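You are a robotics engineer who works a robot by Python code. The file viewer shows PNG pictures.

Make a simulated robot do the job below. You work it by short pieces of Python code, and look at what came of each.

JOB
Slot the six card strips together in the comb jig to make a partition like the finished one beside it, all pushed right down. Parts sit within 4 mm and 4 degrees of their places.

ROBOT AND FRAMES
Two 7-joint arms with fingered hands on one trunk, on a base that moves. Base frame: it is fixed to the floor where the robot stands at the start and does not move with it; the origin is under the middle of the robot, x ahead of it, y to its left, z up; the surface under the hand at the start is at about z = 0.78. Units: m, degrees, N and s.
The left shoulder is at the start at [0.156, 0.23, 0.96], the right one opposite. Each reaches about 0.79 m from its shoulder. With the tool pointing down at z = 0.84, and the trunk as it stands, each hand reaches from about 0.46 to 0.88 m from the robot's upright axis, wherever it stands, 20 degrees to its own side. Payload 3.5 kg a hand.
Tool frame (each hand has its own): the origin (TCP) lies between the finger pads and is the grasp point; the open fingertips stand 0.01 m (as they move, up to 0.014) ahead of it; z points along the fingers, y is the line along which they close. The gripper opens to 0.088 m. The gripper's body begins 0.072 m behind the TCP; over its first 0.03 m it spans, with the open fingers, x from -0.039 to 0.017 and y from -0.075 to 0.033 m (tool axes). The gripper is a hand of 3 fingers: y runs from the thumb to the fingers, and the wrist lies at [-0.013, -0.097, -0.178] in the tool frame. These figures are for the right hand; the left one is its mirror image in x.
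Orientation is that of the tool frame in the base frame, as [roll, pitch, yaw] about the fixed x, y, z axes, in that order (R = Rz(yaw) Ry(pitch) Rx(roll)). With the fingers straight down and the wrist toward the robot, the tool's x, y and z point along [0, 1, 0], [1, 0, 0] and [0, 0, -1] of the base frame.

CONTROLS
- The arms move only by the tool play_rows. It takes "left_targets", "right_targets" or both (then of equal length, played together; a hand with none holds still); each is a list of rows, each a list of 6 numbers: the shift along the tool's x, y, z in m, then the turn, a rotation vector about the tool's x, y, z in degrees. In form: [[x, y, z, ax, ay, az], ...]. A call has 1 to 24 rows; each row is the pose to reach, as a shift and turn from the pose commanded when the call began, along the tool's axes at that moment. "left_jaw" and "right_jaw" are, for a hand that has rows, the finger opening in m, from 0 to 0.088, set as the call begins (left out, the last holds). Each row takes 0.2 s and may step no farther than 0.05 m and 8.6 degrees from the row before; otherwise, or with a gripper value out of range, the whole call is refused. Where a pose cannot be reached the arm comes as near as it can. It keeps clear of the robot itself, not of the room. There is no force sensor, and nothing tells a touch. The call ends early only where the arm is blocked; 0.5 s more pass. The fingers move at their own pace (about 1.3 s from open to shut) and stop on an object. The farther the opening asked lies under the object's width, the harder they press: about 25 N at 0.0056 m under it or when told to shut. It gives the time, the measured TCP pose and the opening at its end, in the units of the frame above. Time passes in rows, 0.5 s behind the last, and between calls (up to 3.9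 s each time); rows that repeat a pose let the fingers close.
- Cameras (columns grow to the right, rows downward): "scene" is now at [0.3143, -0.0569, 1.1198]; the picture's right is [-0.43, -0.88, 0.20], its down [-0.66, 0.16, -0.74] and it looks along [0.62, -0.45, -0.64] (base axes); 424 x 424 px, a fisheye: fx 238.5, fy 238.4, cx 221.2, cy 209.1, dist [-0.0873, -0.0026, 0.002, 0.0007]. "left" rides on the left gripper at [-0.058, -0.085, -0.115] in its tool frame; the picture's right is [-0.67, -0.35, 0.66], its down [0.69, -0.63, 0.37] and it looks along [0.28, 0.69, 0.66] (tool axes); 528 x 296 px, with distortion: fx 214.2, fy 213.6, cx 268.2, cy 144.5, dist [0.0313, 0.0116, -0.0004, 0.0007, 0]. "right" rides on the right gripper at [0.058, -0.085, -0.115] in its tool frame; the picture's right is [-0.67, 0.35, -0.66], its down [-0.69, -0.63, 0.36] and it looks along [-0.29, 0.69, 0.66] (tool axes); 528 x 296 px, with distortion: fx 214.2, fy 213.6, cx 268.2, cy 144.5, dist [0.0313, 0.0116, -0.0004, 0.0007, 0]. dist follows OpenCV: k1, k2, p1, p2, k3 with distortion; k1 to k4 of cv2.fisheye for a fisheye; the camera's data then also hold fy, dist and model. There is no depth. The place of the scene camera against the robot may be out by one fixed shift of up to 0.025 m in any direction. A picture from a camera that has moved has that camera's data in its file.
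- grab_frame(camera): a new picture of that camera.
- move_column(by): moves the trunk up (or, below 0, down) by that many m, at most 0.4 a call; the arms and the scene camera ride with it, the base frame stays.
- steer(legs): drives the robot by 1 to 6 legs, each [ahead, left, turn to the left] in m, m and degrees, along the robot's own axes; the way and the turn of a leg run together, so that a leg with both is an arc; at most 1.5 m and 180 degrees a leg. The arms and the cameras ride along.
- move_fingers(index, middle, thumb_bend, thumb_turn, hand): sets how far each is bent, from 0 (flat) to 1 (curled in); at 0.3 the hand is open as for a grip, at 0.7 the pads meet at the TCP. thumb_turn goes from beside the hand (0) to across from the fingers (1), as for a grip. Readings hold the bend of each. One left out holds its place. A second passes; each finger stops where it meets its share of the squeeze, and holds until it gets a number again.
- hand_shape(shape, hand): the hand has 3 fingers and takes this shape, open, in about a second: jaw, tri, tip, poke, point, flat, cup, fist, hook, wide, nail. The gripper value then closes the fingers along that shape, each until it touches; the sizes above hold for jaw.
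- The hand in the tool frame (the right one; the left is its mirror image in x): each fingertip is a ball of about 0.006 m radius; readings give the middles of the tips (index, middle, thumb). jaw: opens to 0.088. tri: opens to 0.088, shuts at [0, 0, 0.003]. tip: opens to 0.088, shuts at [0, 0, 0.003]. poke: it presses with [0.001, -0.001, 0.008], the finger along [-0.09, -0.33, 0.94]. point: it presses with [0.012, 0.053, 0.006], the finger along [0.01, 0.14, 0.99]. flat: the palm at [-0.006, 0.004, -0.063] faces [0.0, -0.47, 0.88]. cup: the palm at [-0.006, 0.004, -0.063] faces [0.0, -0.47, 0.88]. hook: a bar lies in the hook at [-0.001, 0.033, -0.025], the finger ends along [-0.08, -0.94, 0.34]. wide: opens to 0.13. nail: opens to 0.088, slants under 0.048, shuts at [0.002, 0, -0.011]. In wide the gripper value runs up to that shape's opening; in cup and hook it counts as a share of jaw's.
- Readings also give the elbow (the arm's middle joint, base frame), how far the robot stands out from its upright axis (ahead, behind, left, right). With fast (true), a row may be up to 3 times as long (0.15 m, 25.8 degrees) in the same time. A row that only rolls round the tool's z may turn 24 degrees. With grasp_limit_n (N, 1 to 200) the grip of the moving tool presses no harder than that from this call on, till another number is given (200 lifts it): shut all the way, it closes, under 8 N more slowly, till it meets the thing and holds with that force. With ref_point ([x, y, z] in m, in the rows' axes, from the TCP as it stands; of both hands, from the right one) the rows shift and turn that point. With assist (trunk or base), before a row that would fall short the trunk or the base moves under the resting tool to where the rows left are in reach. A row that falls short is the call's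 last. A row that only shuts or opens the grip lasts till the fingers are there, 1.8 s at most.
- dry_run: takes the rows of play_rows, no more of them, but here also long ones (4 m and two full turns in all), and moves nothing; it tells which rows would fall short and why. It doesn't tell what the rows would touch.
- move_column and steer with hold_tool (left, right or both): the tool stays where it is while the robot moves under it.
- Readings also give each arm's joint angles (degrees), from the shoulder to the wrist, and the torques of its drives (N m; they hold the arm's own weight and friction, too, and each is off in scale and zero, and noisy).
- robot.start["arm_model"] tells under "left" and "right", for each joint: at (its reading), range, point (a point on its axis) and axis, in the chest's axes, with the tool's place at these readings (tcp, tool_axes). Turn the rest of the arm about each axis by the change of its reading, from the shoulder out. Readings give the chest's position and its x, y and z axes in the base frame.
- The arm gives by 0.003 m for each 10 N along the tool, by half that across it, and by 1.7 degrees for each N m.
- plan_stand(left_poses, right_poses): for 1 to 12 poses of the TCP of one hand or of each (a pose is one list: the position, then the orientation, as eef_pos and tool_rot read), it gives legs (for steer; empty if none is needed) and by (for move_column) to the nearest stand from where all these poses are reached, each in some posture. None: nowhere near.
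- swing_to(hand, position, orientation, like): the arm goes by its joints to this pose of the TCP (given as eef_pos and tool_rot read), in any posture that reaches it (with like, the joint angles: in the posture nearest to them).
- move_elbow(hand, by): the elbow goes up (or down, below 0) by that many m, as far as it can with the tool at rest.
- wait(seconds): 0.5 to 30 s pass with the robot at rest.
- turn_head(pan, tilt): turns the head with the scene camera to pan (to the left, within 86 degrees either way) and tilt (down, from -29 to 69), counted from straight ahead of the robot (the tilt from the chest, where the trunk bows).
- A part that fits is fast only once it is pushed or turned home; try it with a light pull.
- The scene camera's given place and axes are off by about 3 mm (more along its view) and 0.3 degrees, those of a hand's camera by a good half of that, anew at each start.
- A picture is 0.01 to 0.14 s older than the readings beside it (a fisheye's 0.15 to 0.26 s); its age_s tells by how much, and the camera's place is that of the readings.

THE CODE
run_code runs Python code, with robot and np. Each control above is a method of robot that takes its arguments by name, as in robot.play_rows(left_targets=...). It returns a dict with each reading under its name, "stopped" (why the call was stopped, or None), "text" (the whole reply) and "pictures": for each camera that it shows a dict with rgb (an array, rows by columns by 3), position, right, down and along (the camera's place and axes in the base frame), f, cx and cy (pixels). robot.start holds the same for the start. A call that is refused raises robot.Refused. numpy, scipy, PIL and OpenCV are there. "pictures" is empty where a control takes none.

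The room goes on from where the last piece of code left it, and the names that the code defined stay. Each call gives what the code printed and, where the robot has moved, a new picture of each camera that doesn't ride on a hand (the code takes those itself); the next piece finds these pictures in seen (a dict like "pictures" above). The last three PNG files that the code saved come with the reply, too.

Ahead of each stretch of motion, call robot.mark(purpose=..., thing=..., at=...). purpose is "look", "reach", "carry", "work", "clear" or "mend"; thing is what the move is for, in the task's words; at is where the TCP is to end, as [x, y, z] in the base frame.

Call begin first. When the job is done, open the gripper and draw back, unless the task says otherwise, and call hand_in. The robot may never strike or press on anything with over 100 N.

Request:
begin()

```text
The code runs in /workdir/runs/start0.
time: 0.0
left_eef_pos: [0.5494, 0.1137, 1.1247]
left_tool_rot: [-179.9, -0.2, 90.0]
left_gripper_width: 0.0874
left_shape: jaw
left_bend: [0.3, 0.3, 0.3, 0.97]
left_fingertips: [[-0.0045, 0.0489, 0.003], [0.0088, 0.0504, 0.003], [0.0005, -0.0493, 0.001]]
left_joint angles: [148.9, 61.3, -66.3, 88.0, 141.5, -133.2, 108.9]
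left_joint torques: [9.89, 1.36, 4.17, -2.51, -0.22, -0.03, 0.1]
left_elbow: [0.3618, 0.3475, 1.1424]
right_eef_pos: [0.4392, -0.3483, 1.0448]
right_tool_rot: [-179.8, 0.0, 90.0]
right_gripper_width: 0.0873
right_shape: jaw
right_bend: [0.3, 0.3, 0.3, 0.97]
right_fingertips: [[0.0053, 0.0493, 0.0017], [-0.0093, 0.0506, 0.0034], [-0.0004, -0.0504, 0.0009]]
right_joint angles: [23.7, 107.5, 55.4, 112.1, 149.2, -127.1, 85.3]
right_joint torques: [3.69, 9.27, 3.58, -2.12, -0.23, 0.09, -0.03]
right_elbow: [0.1904, -0.5171, 1.0336]
trunk travel left (down, up): [-0.05, 0.405]
robot x, y, heading: [0.0031, 0.0007, -0.1]
stands out: [0.613, 0.247, 0.42, 0.587]
chest position: [0.0998, -0.0004, 0.9473]
chest axes: [[0.9081, 0.0004, -0.4187], [0.0, 1.0, 0.0009], [0.4187, -0.0008, 0.9081]]
head pan, tilt: [-28.5, 18.9]
at 0 s; pictures: scene
```

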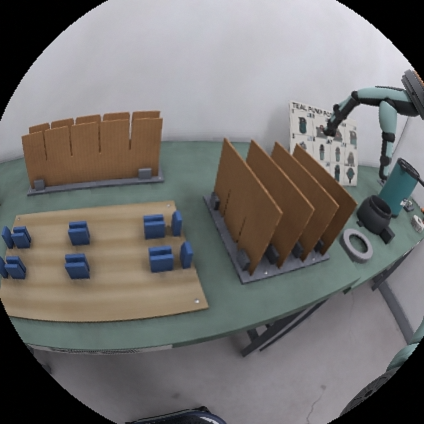

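```python
import cv2, json
from PIL import Image
print(robot.start.keys())
for k,v in robot.start.items():
    if k not in ('pictures','text'):
        print(k, v)
p=robot.start['pictures']['scene']
print({k:v for k,v in p.items() if k!='rgb'})
def save(img,name,s=1,crop=None):
    a=img
    if crop is not None:
        x0,y0,x1,y1=crop
        a=a[y0:y1,x0:x1]
    a=cv2.resize(a,None,fx=s,fy=s,interpolation=cv2.INTER_CUBIC)
    Image.fromarray(a).save(name)
save(p['rgb'],'s0.png',3)
L=robot.grab_frame(camera='left'); R=robot.grab_frame(camera='right')
print(L.keys())
save(L['pictures']['left']['rgb'],'l0.png',2.5)
save(R['pictures']['right']['rgb'],'r0.png',2.5)
```

```text
dict_keys(['stopped', 'text', 'time', 'left_eef_pos', 'left_tool_rot', 'left_gripper_width', 'left_shape', 'left_bend', 'left_fingertips', 'left_joint angles', 'left_joint torques', 'left_elbow', 'right_eef_pos', 'right_tool_rot', 'right_gripper_width', 'right_shape', 'right_bend', 'right_fingertips', 'right_joint angles', 'right_joint torques', 'right_elbow', 'trunk travel left (down, up)', 'robot x, y, heading', 'stands out', 'chest position', 'chest axes', 'head pan, tilt', 'pictures', 'arm_model'])
stopped None
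time 0.0
left_eef_pos [0.5494, 0.1137, 1.1247]
left_tool_rot [-179.9, -0.2, 90.0]
left_gripper_width 0.0874
left_shape jaw
left_bend [0.3, 0.3, 0.3, 0.97]
left_fingertips [[-0.0045, 0.0489, 0.003], [0.0088, 0.0504, 0.003], [0.0005, -0.0493, 0.001]]
left_joint angles [148.9, 61.3, -66.3, 88.0, 141.5, -133.2, 108.9]
left_joint torques [9.89, 1.36, 4.17, -2.51, -0.22, -0.03, 0.1]
left_elbow [0.3618, 0.3475, 1.1424]
right_eef_pos [0.4392, -0.3483, 1.0448]
right_tool_rot [-179.8, 0.0, 90.0]
right_gripper_width 0.0873
right_shape jaw
right_bend [0.3, 0.3, 0.3, 0.97]
right_fingertips [[0.0053, 0.0493, 0.0017], [-0.0093, 0.0506, 0.0034], [-0.0004, -0.0504, 0.0009]]
right_joint angles [23.7, 107.5, 55.4, 112.1, 149.2, -127.1, 85.3]
right_joint torques [3.69, 9.27, 3.58, -2.12, -0.23, 0.09, -0.03]
right_elbow [0.1904, -0.5171, 1.0336]
trunk travel left (down, up) [-0.05, 0.405]
robot x, y, heading [0.0031, 0.0007, -0.1]
stands out [0.613, 0.247, 0.42, 0.587]
chest position [0.0998, -0.0004, 0.9473]
chest axes [[0.9081, 0.0004, -0.4187], [0.0, 1.0, 0.0009], [0.4187, -0.0008, 0.9081]]
head pan, tilt [-28.5, 18.9]
arm_model {'left': {'at': [148.91, 61.27, -66.34, 87.97, 141.52, -133.21, 108.89], 'range': [[-66.0, 170.0], [-23.0, 147.0], [-147.0, 147.0], [2.0, 144.0], [-164.0, 164.0], [-164.0, 164.0], [-172.0, 172.0]], 'point': [[0.0354, 0.1739, -0.0003], [0.0456, 0.2304, 0.035], [0.0788, 0.274, 0.1068], [0.1558, 0.3514, 0.2894], [0.166, 0.29, 0.3625], [0.1652, 0.1281, 0.47], [0.2137, 0.128, 0.4442]], 'axis': [[0.001, -0.9556, -0.2947], [-0.8586, -0.1519, 0.4896], [-0.3675, -0.4834, -0.7945], [0.9299, -0.2068, -0.3043], [0.0042, 0.8329, -0.5534], [-0.8265, 0.2803, -0.4883], [-0.8827, 0.0007, 0.47]], 'slides': [False, False, False, False, False, False, False], 'tcp': [0.3281, 0.1152, 0.3497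], 'tool_axes': [[0.0004, 1.0, -0.0008], [0.9066, 0.0, 0.422], [0.422, -0.0009, -0.9066]]}, 'right': {'at': [23.68, 107.52, 55.37, 112.09, 149.2, -127.08, 85.32], 'range': [[-66.0, 170.0], [-23.0, 147.0], [-147.0, 147.0], [2.0, 144.0], [-164.0, 164.0], [-164.0, 164.0], [-172.0, 172.0]], 'point': [[0.0353, -0.1721, 0.0], [0.0433, -0.239, 0.0017], [0.0429, -0.3252, 0.0289], [0.0474, -0.5176, 0.1195], [0.0652, -0.4821, 0.2068], [0.099, -0.3592, 0.3536], [0.1475, -0.3592, 0.3277]], 'axis': [[-0.0017, -0.9551, 0.2963], [-0.9141, -0.1186, -0.3877], [-0.0041, -0.9535, 0.3014], [-0.9826, 0.0599, 0.176], [0.1738, 0.6323, 0.755], [0.847, -0.0708, 0.5268], [0.8827, -0.0009, -0.4699]], 'slides': [False, False, False, False, False, False, False], 'tcp': [0.2619, -0.3467, 0.2333], 'tool_axes': [[0.0006, 1.0, -0.0008], [0.9065, -0.0002, 0.4221], [0.4221, -0.001, -0.9065]]}}
{'position': array([ 0.3143, -0.0569,  1.1198]), 'right': array([-0.4334, -0.879 ,  0.199 ]), 'down': array([-0.6551,  0.1556, -0.7394]), 'along': array([ 0.6189, -0.4508, -0.6432]), 'f': 238.5, 'cx': 221.2, 'cy': 209.1, 'fy': 238.4, 'dist': array([-0.0873, -0.0026,  0.002 ,  0.0007]), 'model': 'fisheye', 'age_s': 0.244}
dict_keys(['stopped', 'text', 'taken', 'pictures'])
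at 0 s; pictures: s0.png, l0.png, r0.png
```

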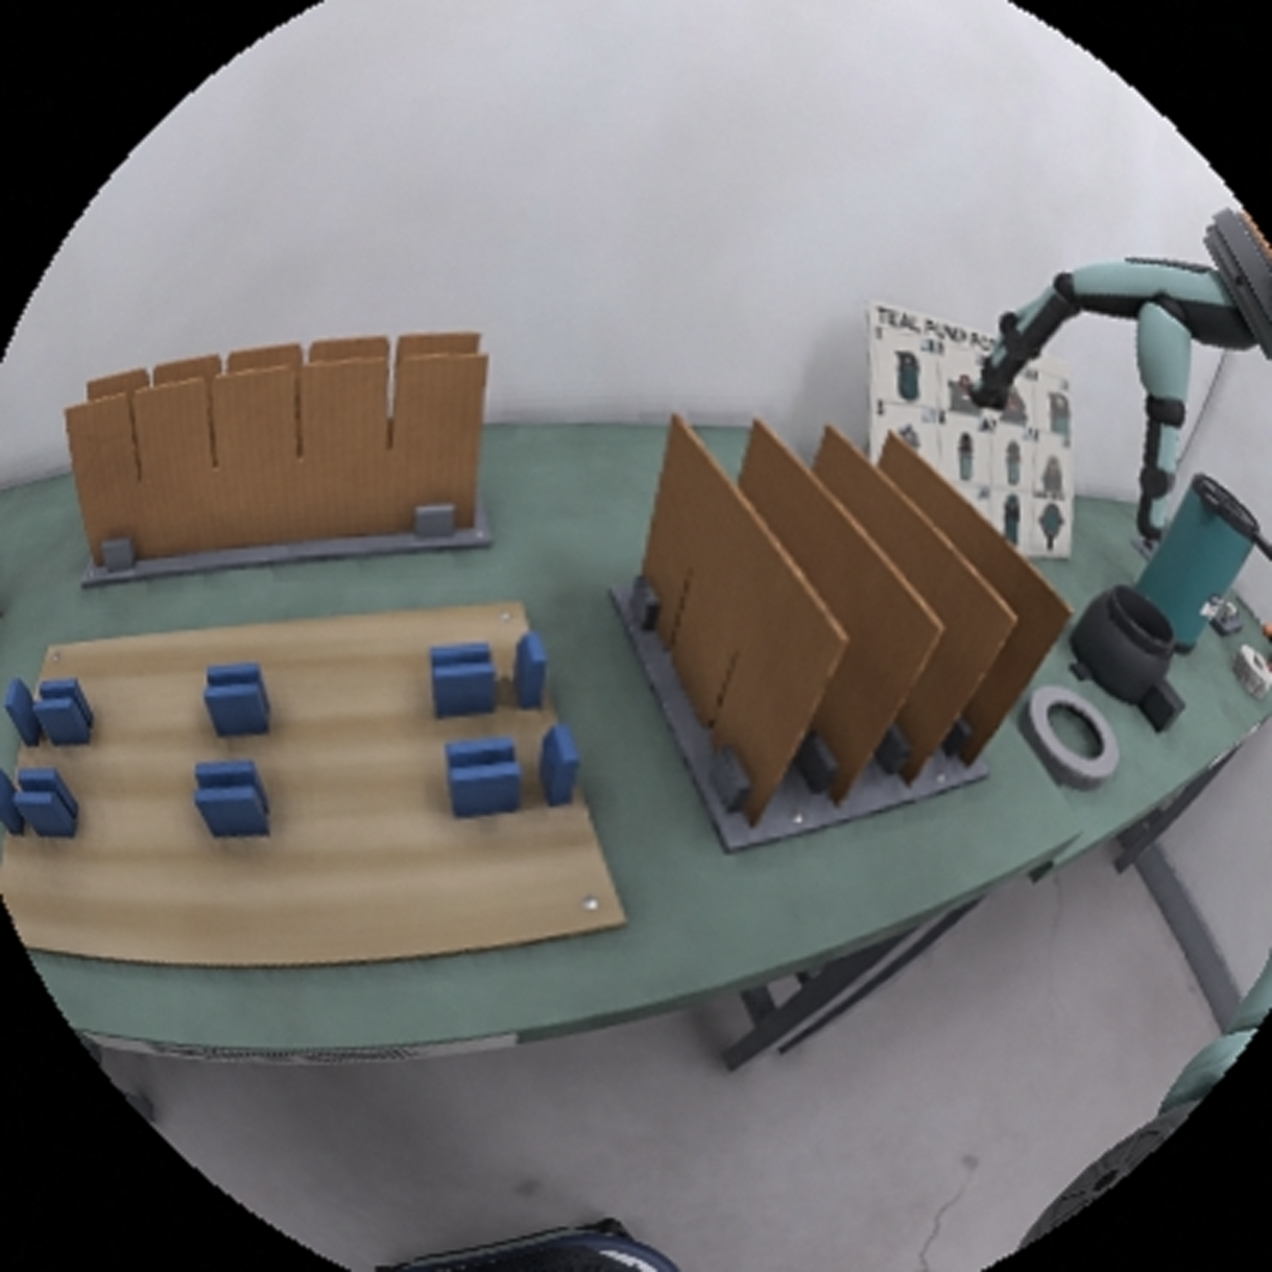

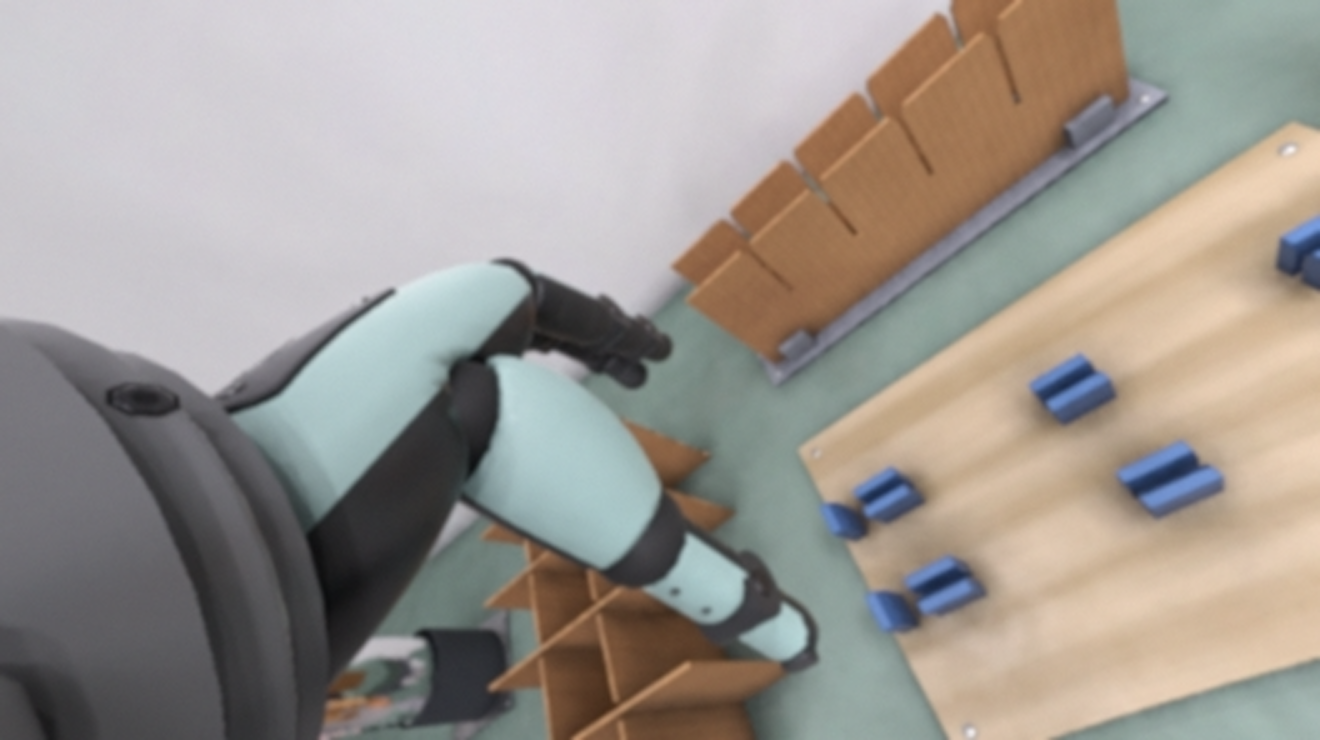

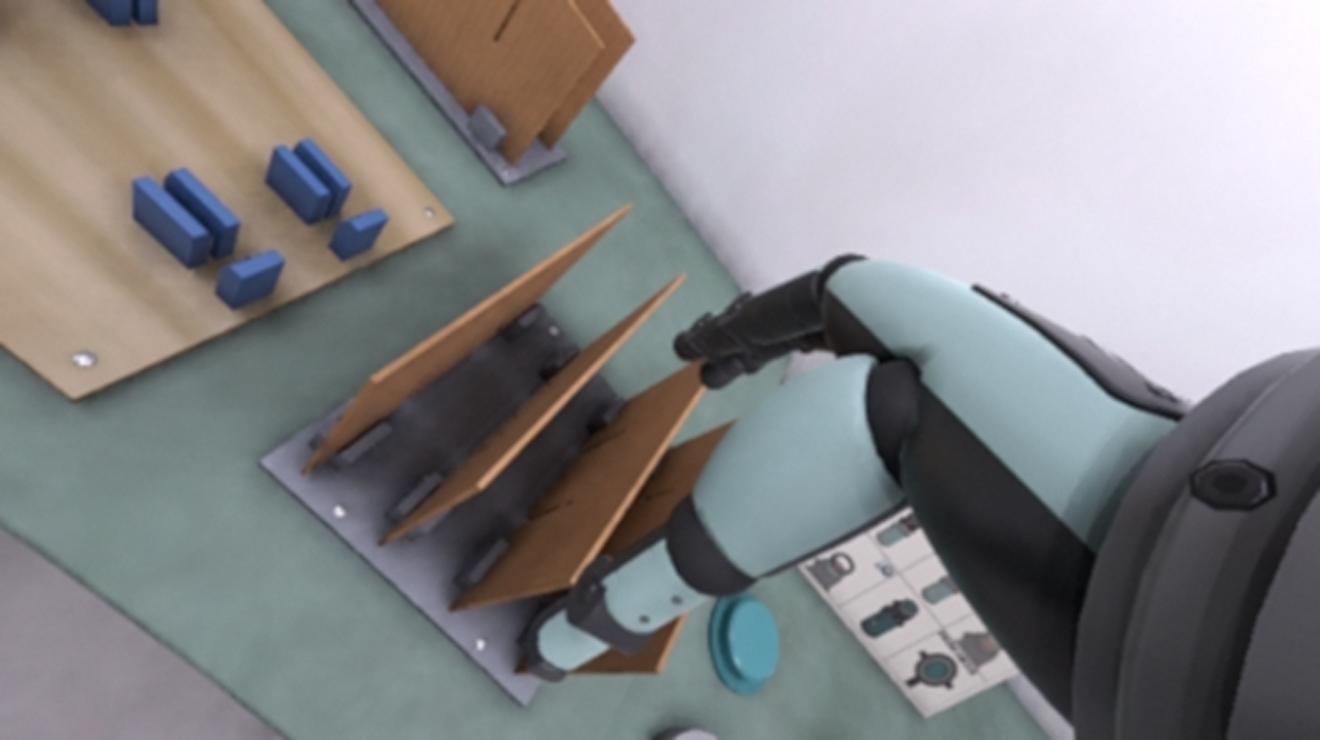

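```python
S0=p; L0=L['pictures']['left']; R0=R['pictures']['right']
print({k:v for k,v in L0.items() if k!='rgb'})
print({k:v for k,v in R0.items() if k!='rgb'})
def camR(c): return np.array([c['right'],c['down'],c['along']],float)
def Kof(c): return np.array([[c['f'],0,c['cx']],[0,c.get('fy',c['f']),c['cy']],[0,0,1.]])
def proj(c,P):
    P=np.atleast_2d(np.array(P,float))
    Q=(P-np.array(c['position']))@camR(c).T
    if c.get('model')=='fisheye':
        r=np.hypot(Q[:,0],Q[:,1]); th=np.arctan2(r,Q[:,2]); k=c['dist']
        td=th*(1+k[0]*th**2+k[1]*th**4+k[2]*th**6+k[3]*th**8)
        x=Q[:,0]/np.maximum(r,1e-12)*td; y=Q[:,1]/np.maximum(r,1e-12)*td
    else:
        k=c['dist']; x0=Q[:,0]/Q[:,2]; y0=Q[:,1]/Q[:,2]; r2=x0*x0+y0*y0
        d=1+k[0]*r2+k[1]*r2**2+k[4]*r2**3
        x=x0*d+2*k[2]*x0*y0+k[3]*(r2+2*x0*x0); y=y0*d+k[2]*(r2+2*y0*y0)+2*k[3]*x0*y0
    return np.stack([c['f']*x+c['cx'],c.get('fy',c['f'])*y+c['cy']],1)
def ray(c,uv):
    uv=np.array(uv,float)
    x=(uv[0]-c['cx'])/c['f']; y=(uv[1]-c['cy'])/c.get('fy',c['f'])
    k=c['dist']
    if c.get('model')=='fisheye':
        td=np.hypot(x,y); th=td
        for i in range(30):
            th=td/(1+k[0]*th**2+k[1]*th**4+k[2]*th**6+k[3]*th**8)
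        d=np.array([x/td*np.sin(th),y/td*np.sin(th),np.cos(th)])
    else:
        x0,y0=x,y
        for i in range(50):
            r2=x0*x0+y0*y0; dd=1+k[0]*r2+k[1]*r2**2+k[4]*r2**3
            x0,y0=(x-(2*k[2]*x0*y0+k[3]*(r2+2*x0*x0)))/dd,(y-(k[2]*(r2+2*y0*y0)+2*k[3]*x0*y0))/dd
        d=np.array([x0,y0,1.]); d/=np.linalg.norm(d)
    d=camR(c).T@d
    return np.array(c['position'],float),d/np.linalg.norm(d)
def onz(c,uv,z):
    o,d=ray(c,uv); return o+d*(z-o[2])/d[2]
def tri(obs):
    A=np.zeros((3,3)); b=np.zeros(3); rs=[ray(c,uv) for c,uv in obs]
    for o,d in rs:
        M=np.eye(3)-np.outer(d,d); A+=M; b+=M@o
    P=np.linalg.solve(A,b)
    return P,[float(np.linalg.norm(np.cross(P-o,d))) for o,d in rs]
np.set_printoptions(precision=4,suppress=True,linewidth=150)
robot.mark(purpose='look',thing='comb jig and finished partition',at=[0.5494,0.1137,1.1247])
r=robot.turn_head(pan=8,tilt=22)
print(r['text'])
S1=robot.grab_frame(camera='scene')['pictures']['scene']
print({k:v for k,v in S1.items() if k!='rgb'})
save(S1['rgb'],'s1.png',3)
```

```text
{'position': array([0.4632, 0.0552, 1.239 ]), 'right': array([-0.3503, -0.6696, -0.655 ]), 'down': array([-0.6297,  0.686 , -0.3646]), 'along': array([ 0.6934,  0.2848, -0.6619]), 'f': 214.2, 'cx': 268.2, 'cy': 144.5, 'fy': 213.6, 'dist': array([ 0.0313,  0.0116, -0.0004,  0.0007,  0.    ]), 'model': 'radial', 'age_s': 0.09}
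{'position': array([ 0.3552, -0.2908,  1.1602]), 'right': array([ 0.3473, -0.6722,  0.6538]), 'down': array([-0.6295, -0.6839, -0.3688]), 'along': array([ 0.695 , -0.2835, -0.6607]), 'f': 214.2, 'cx': 268.2, 'cy': 144.5, 'fy': 213.6, 'dist': array([ 0.0313,  0.0116, -0.0004,  0.0007,  0.    ]), 'model': 'radial', 'age_s': 0.093}
time: 1.4
left_eef_pos: [0.5497, 0.1139, 1.1247]
left_tool_rot: [-179.9, -0.2, 90.0]
left_gripper_width: 0.0874
left_shape: jaw
left_bend: [0.3, 0.3, 0.3, 0.97]
left_fingertips: [[-0.0045, 0.0489, 0.003], [0.0088, 0.0504, 0.003], [0.0005, -0.0493, 0.001]]
left_joint angles: [148.9, 61.2, -66.4, 87.8, 141.5, -133.3, 108.8]
left_joint torques: [10.19, 1.53, 4.12, -2.53, -0.18, -0.03, 0.1]
left_elbow: [0.3618, 0.3475, 1.1424]
right_eef_pos: [0.4391, -0.3483, 1.045]
right_tool_rot: [-179.7, 0.0, 90.0]
right_gripper_width: 0.0873
right_shape: jaw
right_bend: [0.3, 0.3, 0.3, 0.97]
right_fingertips: [[0.0053, 0.0493, 0.0017], [-0.0093, 0.0506, 0.0034], [-0.0004, -0.0504, 0.0009]]
right_joint angles: [23.7, 107.5, 55.4, 112.0, 149.3, -127.1, 85.4]
right_joint torques: [3.66, 9.27, 3.56, -2.16, -0.23, 0.1, -0.02]
right_elbow: [0.1933, -0.5213, 1.0376]
trunk travel left (down, up): [-0.05, 0.405]
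robot x, y, heading: [0.0031, 0.0007, -0.1]
stands out: [0.613, 0.247, 0.42, 0.587]
chest position: [0.0998, -0.0004, 0.9473]
chest axes: [[0.9081, 0.0004, -0.4188], [0.0, 1.0, 0.0009], [0.4188, -0.0008, 0.9081]]
head pan, tilt: [7.9, 21.9]
{'position': array([0.3228, 0.0149, 1.1092]), 'right': array([ 0.1246, -0.9905, -0.0584]), 'down': array([-0.7242, -0.0506, -0.6878]), 'along': array([ 0.6783,  0.128 , -0.7236]), 'f': 238.5, 'cx': 221.2, 'cy': 209.1, 'fy': 238.4, 'dist': array([-0.0873, -0.0026,  0.002 ,  0.0007]), 'model': 'fisheye', 'age_s': 0.233}
at 1 s; pictures: scene, s1.png
```

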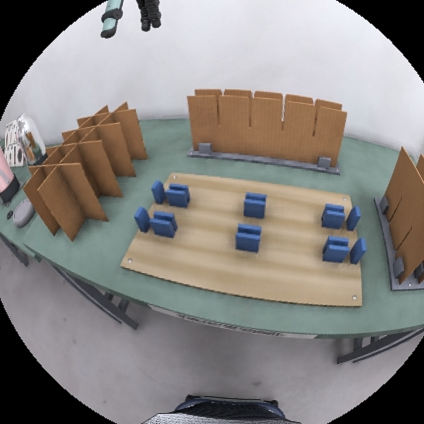

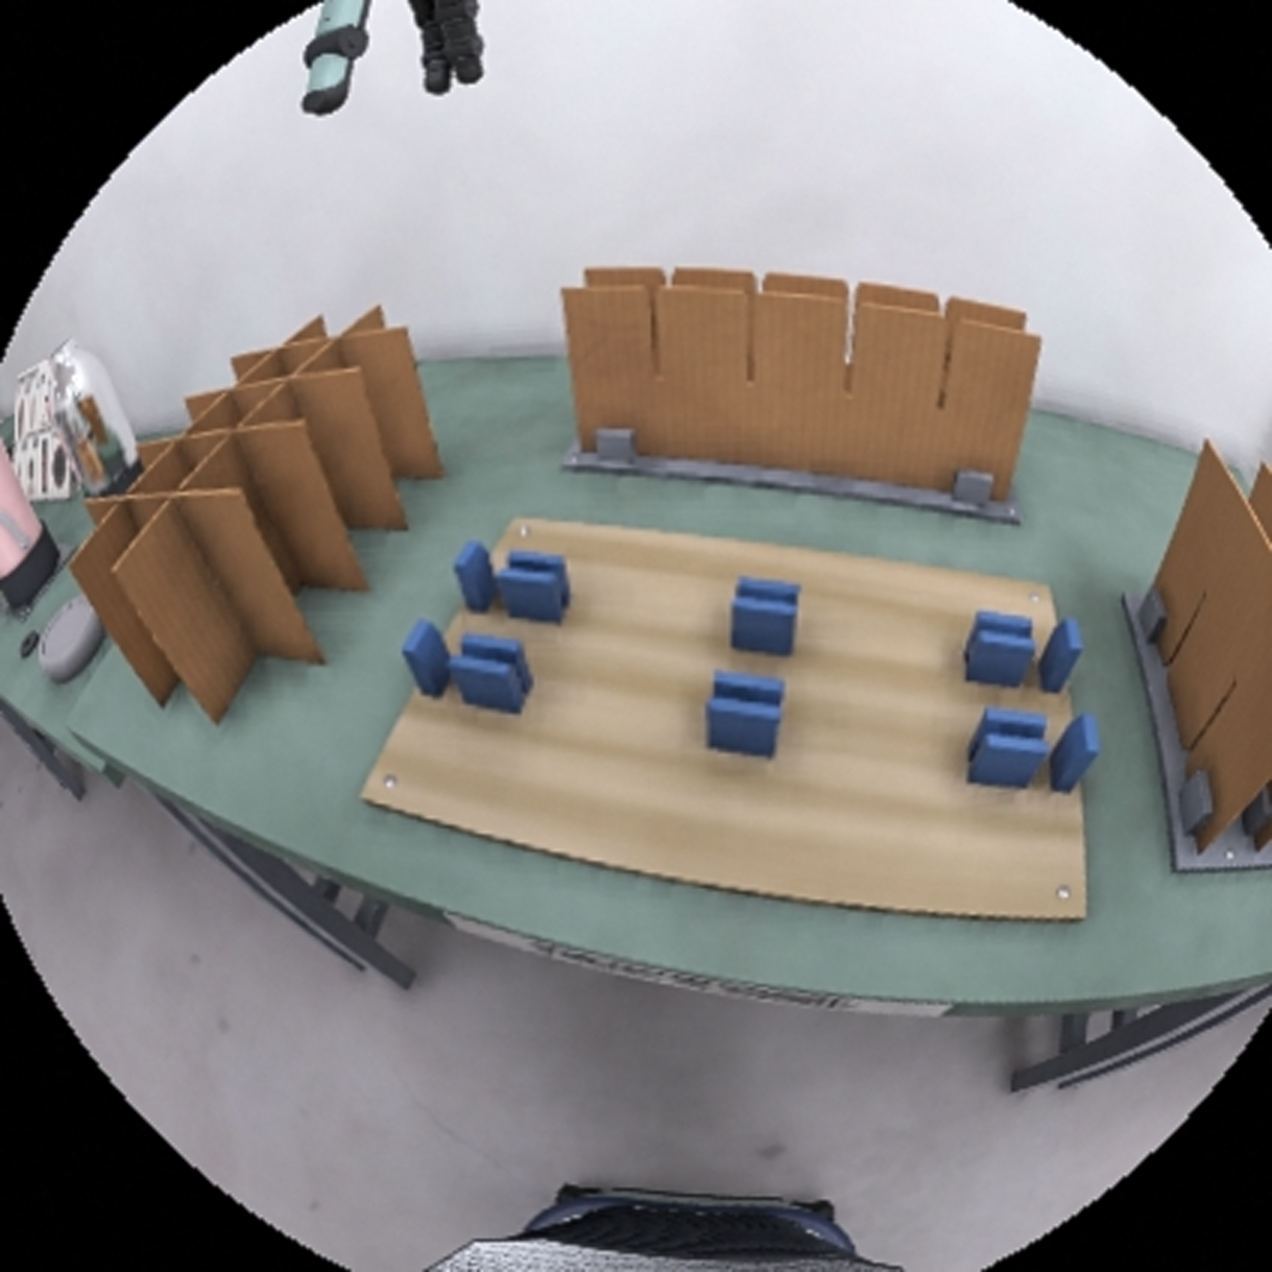

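```python
def warp_plane(c,O,U,V,nu,nv,res):
    # image col along U, row along V
    uu,vv=np.meshgrid(np.arange(nu),np.arange(nv))
    P=np.array(O)[None]+uu.reshape(-1,1)*res*np.array(U)[None]+vv.reshape(-1,1)*res*np.array(V)[None]
    q=proj(c,P).astype(np.float32)
    Q=(P-np.array(c['position']))@camR(c).T
    if c.get('model')!='fisheye':
        q[Q[:,2]<0.01]=-100
    return cv2.remap(c['rgb'],q[:,0].reshape(nv,nu),q[:,1].reshape(nv,nu),cv2.INTER_CUBIC)
def topview(c,z,x0=0.35,x1=0.95,y0=-0.55,y1=0.55,res=0.001,grid=0.05):
    im=warp_plane(c,[x1,y1,z],[0,-1,0],[-1,0,0],int((y1-y0)/res),int((x1-x0)/res),res).copy()
    if grid:
        for x in np.arange(np.ceil(x0/grid)*grid,x1,grid):
            r_=int(round((x1-x)/res)); cv2.line(im,(0,r_),(12,r_),(255,0,0),1); cv2.putText(im,'%.2f'%x,(14,r_+4),0,0.4,(255,0,0),1)
        for y in np.arange(np.ceil(y0/grid)*grid,y1,grid):
            c_=int(round((y1-y)/res)); cv2.line(im,(c_,0),(c_,12),(255,0,0),1); cv2.putText(im,'%.2f'%y,(c_-15,24),0,0.4,(255,0,0),1)
    return im
Image.fromarray(np.vstack([topview(S1,0.785),topview(S0,0.785)])).save('a.png')
Image.fromarray(np.vstack([topview(L0,0.785),topview(R0,0.785)])).save('b.png')
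save(S1['rgb'],'c.png',7,(140,290,330,350))
```

```text
at 1 s; pictures: a.png, b.png, c.png
```

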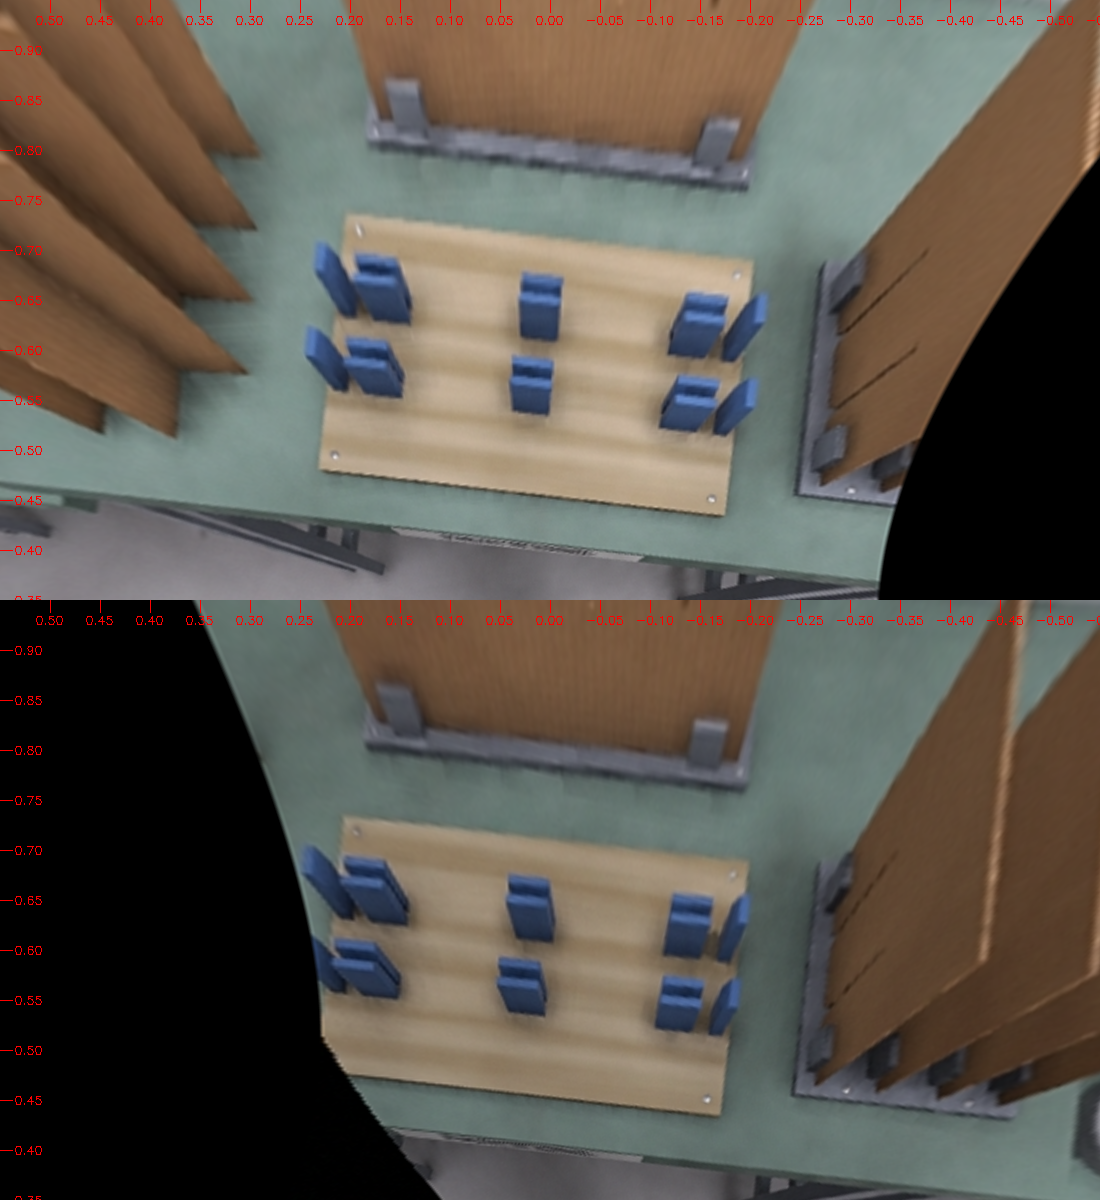

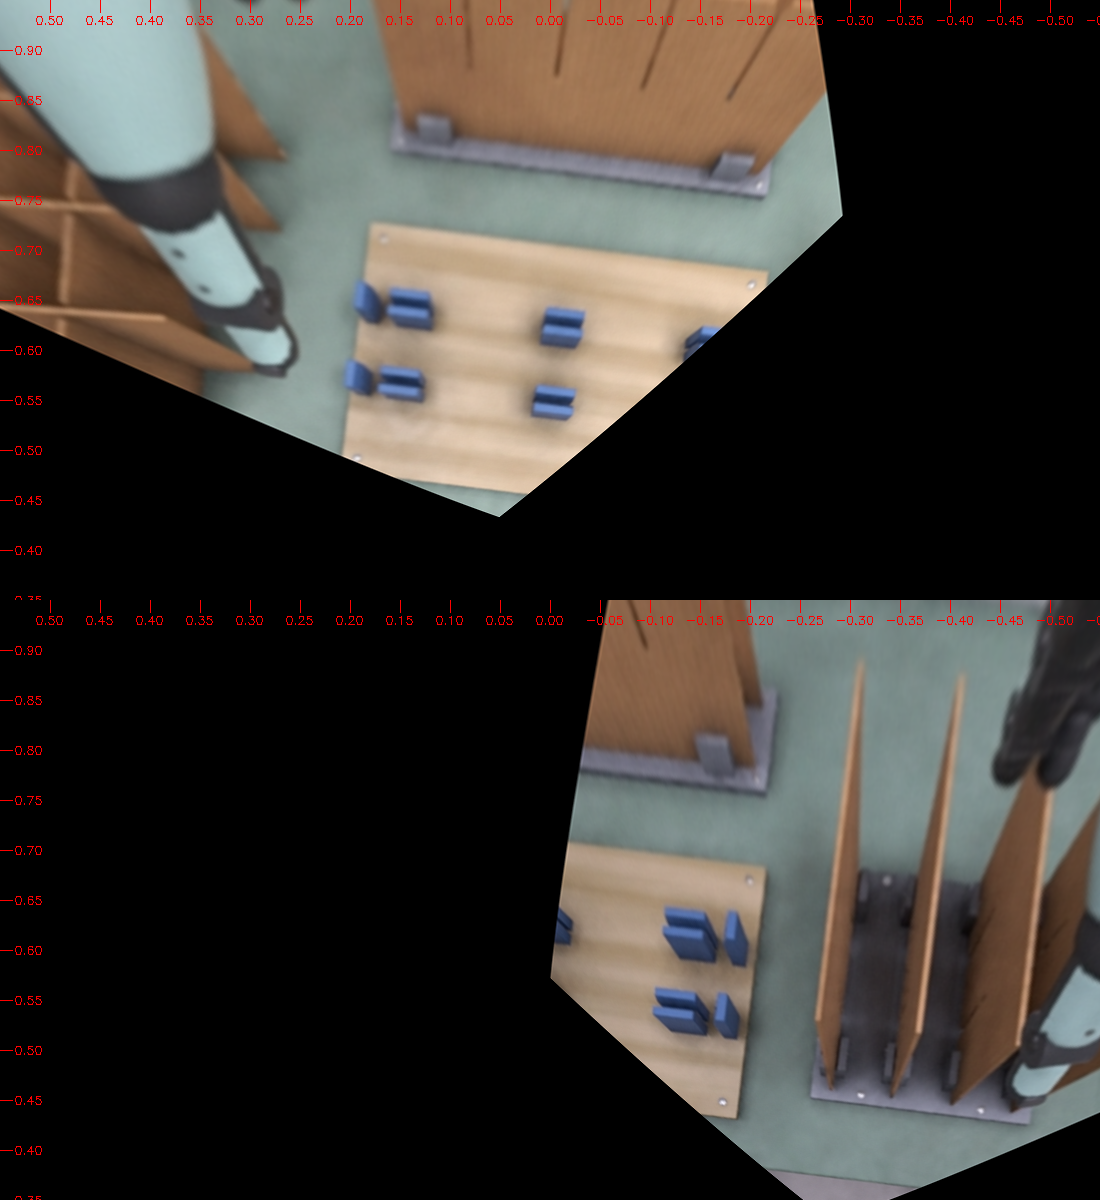

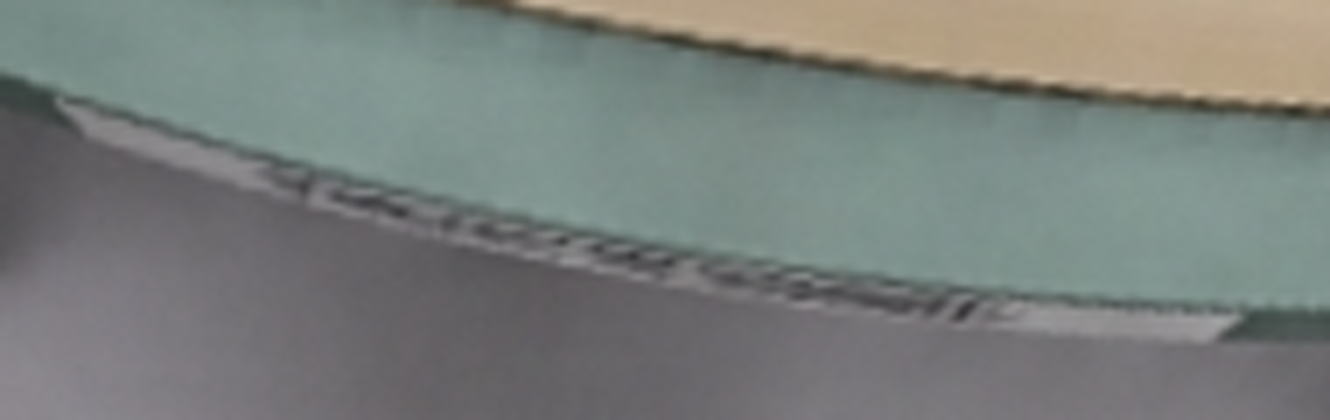

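```python
def zoom(c,crop,s,step=10,pts=None,lines=None,gamma=1.0,interp=cv2.INTER_CUBIC):
    x0,y0,x1,y1=crop
    img=c['rgb'] if isinstance(c,dict) else c
    M=np.array([[s,0,-(x0)*s],[0,s,-(y0)*s]],float)   # pixel centre (x0,y0)->(0,0)
    a=cv2.warpAffine(img,M,(int((x1-x0)*s),int((y1-y0)*s)),flags=interp)
    if gamma!=1: a=(255*(a/255.)**gamma).astype(np.uint8)
    a=np.ascontiguousarray(a)
    if step:
        for x in range(int(np.ceil(x0/step)*step),int(x1),step):
            X=int((x-x0)*s); cv2.line(a,(X,0),(X,8),(255,255,0),1); cv2.putText(a,str(x),(X-12,20),0,0.4,(255,0,0),1)
            for y in range(int(np.ceil(y0/step)*step),int(y1),step):
                cv2.circle(a,(X,int((y-y0)*s)),1,(255,255,0),-1)
        for y in range(int(np.ceil(y0/step)*step),int(y1),step):
            Y=int((y-y0)*s); cv2.line(a,(0,Y),(8,Y),(255,255,0),1); cv2.putText(a,str(y),(10,Y+4),0,0.4,(255,0,0),1)
    if lines is not None:
        for l in lines:
            q=(np.array(l)-[x0,y0])*s
            if np.all(np.abs(q)<1e5):
                cv2.polylines(a,[(q*16).astype(np.int32)],False,(0,255,0),1,cv2.LINE_AA,4)
    if pts is not None:
        for q in pts:
            X,Y=int((q[0]-x0)*s),int((q[1]-y0)*s); cv2.drawMarker(a,(X,Y),(255,0,255),cv2.MARKER_CROSS,9,1)
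    return a
def sv(a,n): Image.fromarray(a).save(n)
sv(zoom(L0,(260,0,528,296),4.5),'a.png')
sv(zoom(R0,(0,0,300,296),4.5),'b.png')
sv(zoom(S1,(110,80,424,320),4.5),'c.png')
```

```text
at 1 s; pictures: a.png, b.png, c.png
```

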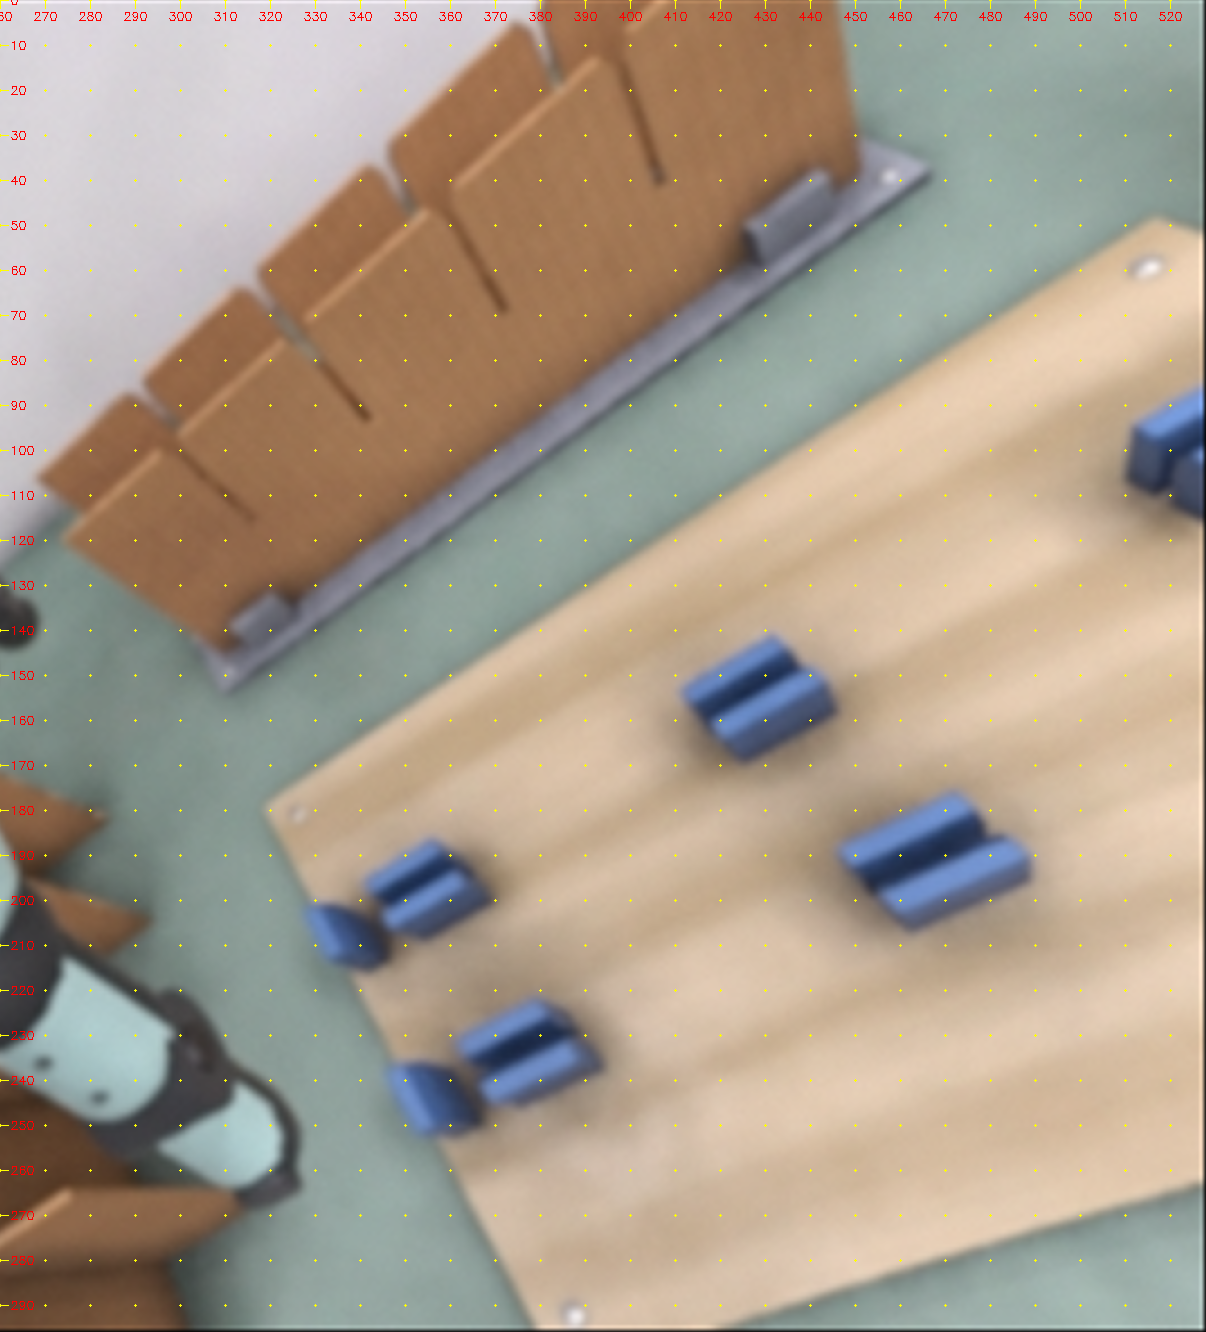

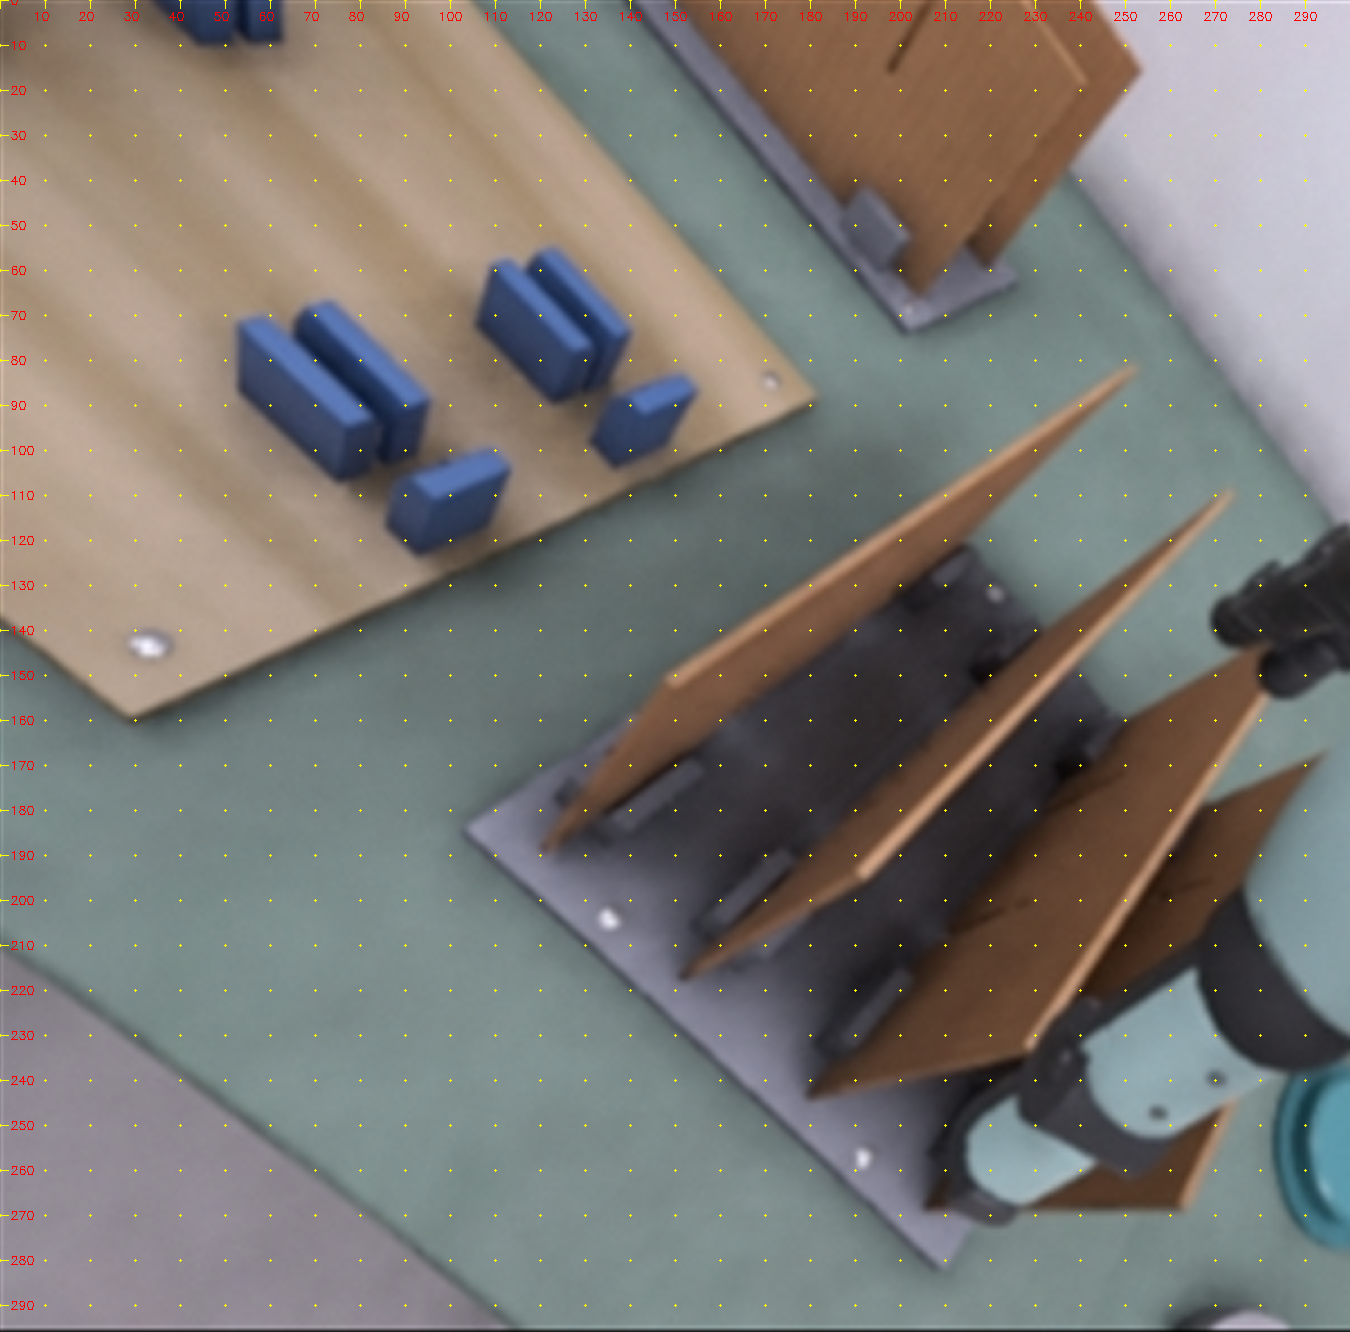

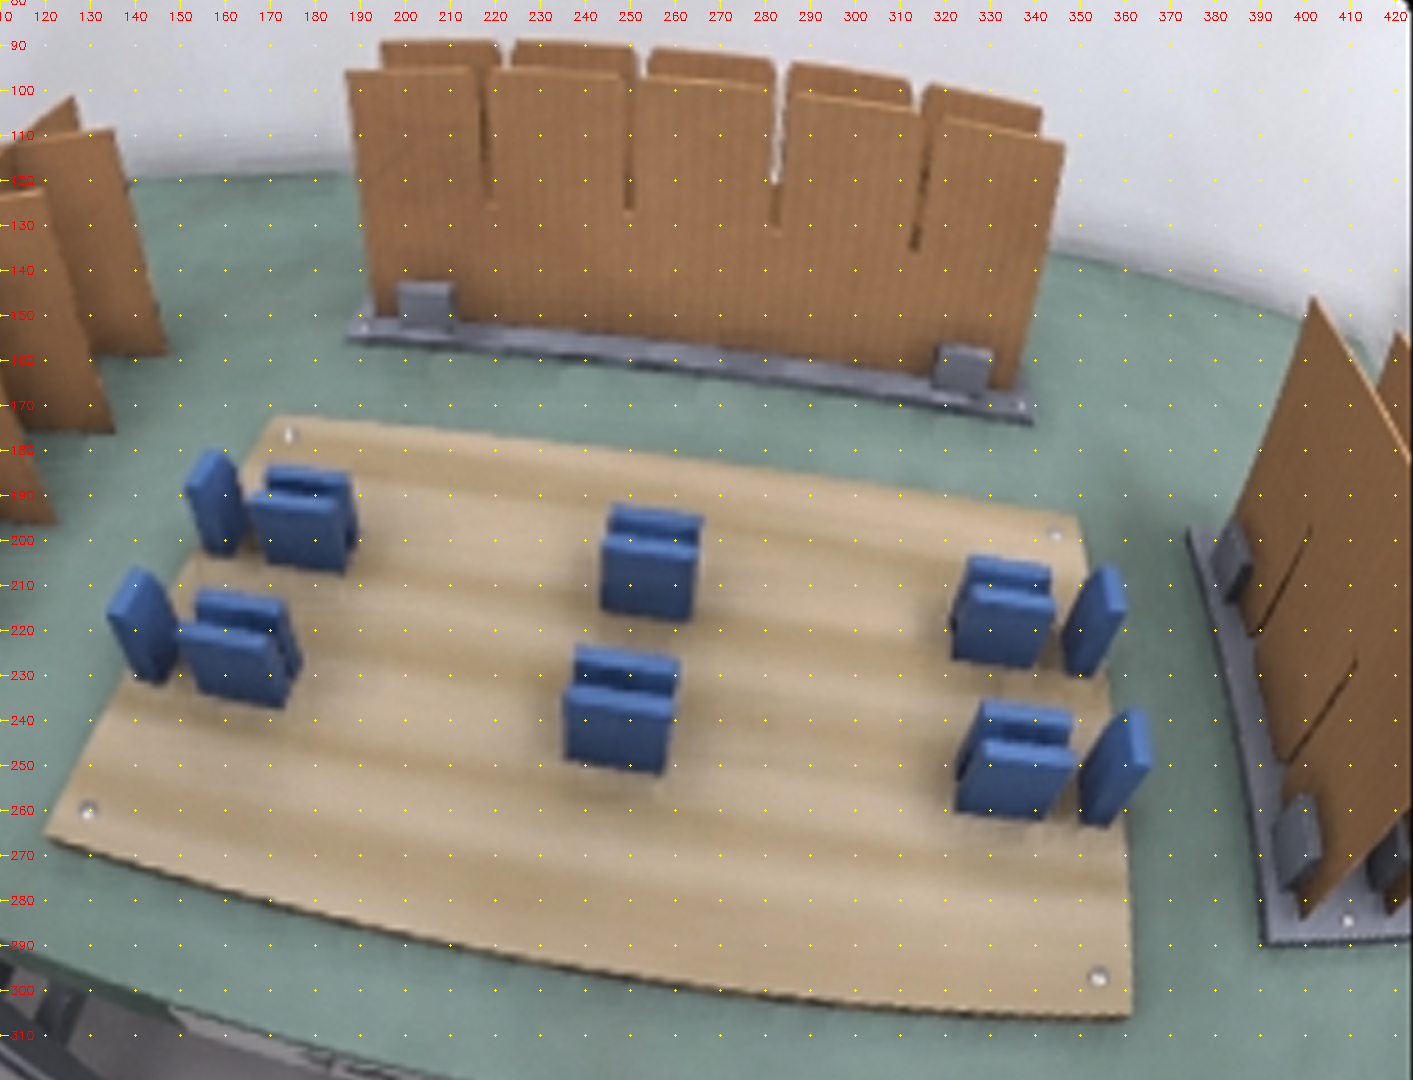

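```python
sv(zoom(S0,(0,100,220,330),6),'a.png')
sv(zoom(S0,(190,120,380,300),7),'b.png')
sv(zoom(S1,(10,90,170,260),7),'c.png')
```

```text
at 1 s; pictures: a.png, b.png, c.png
```

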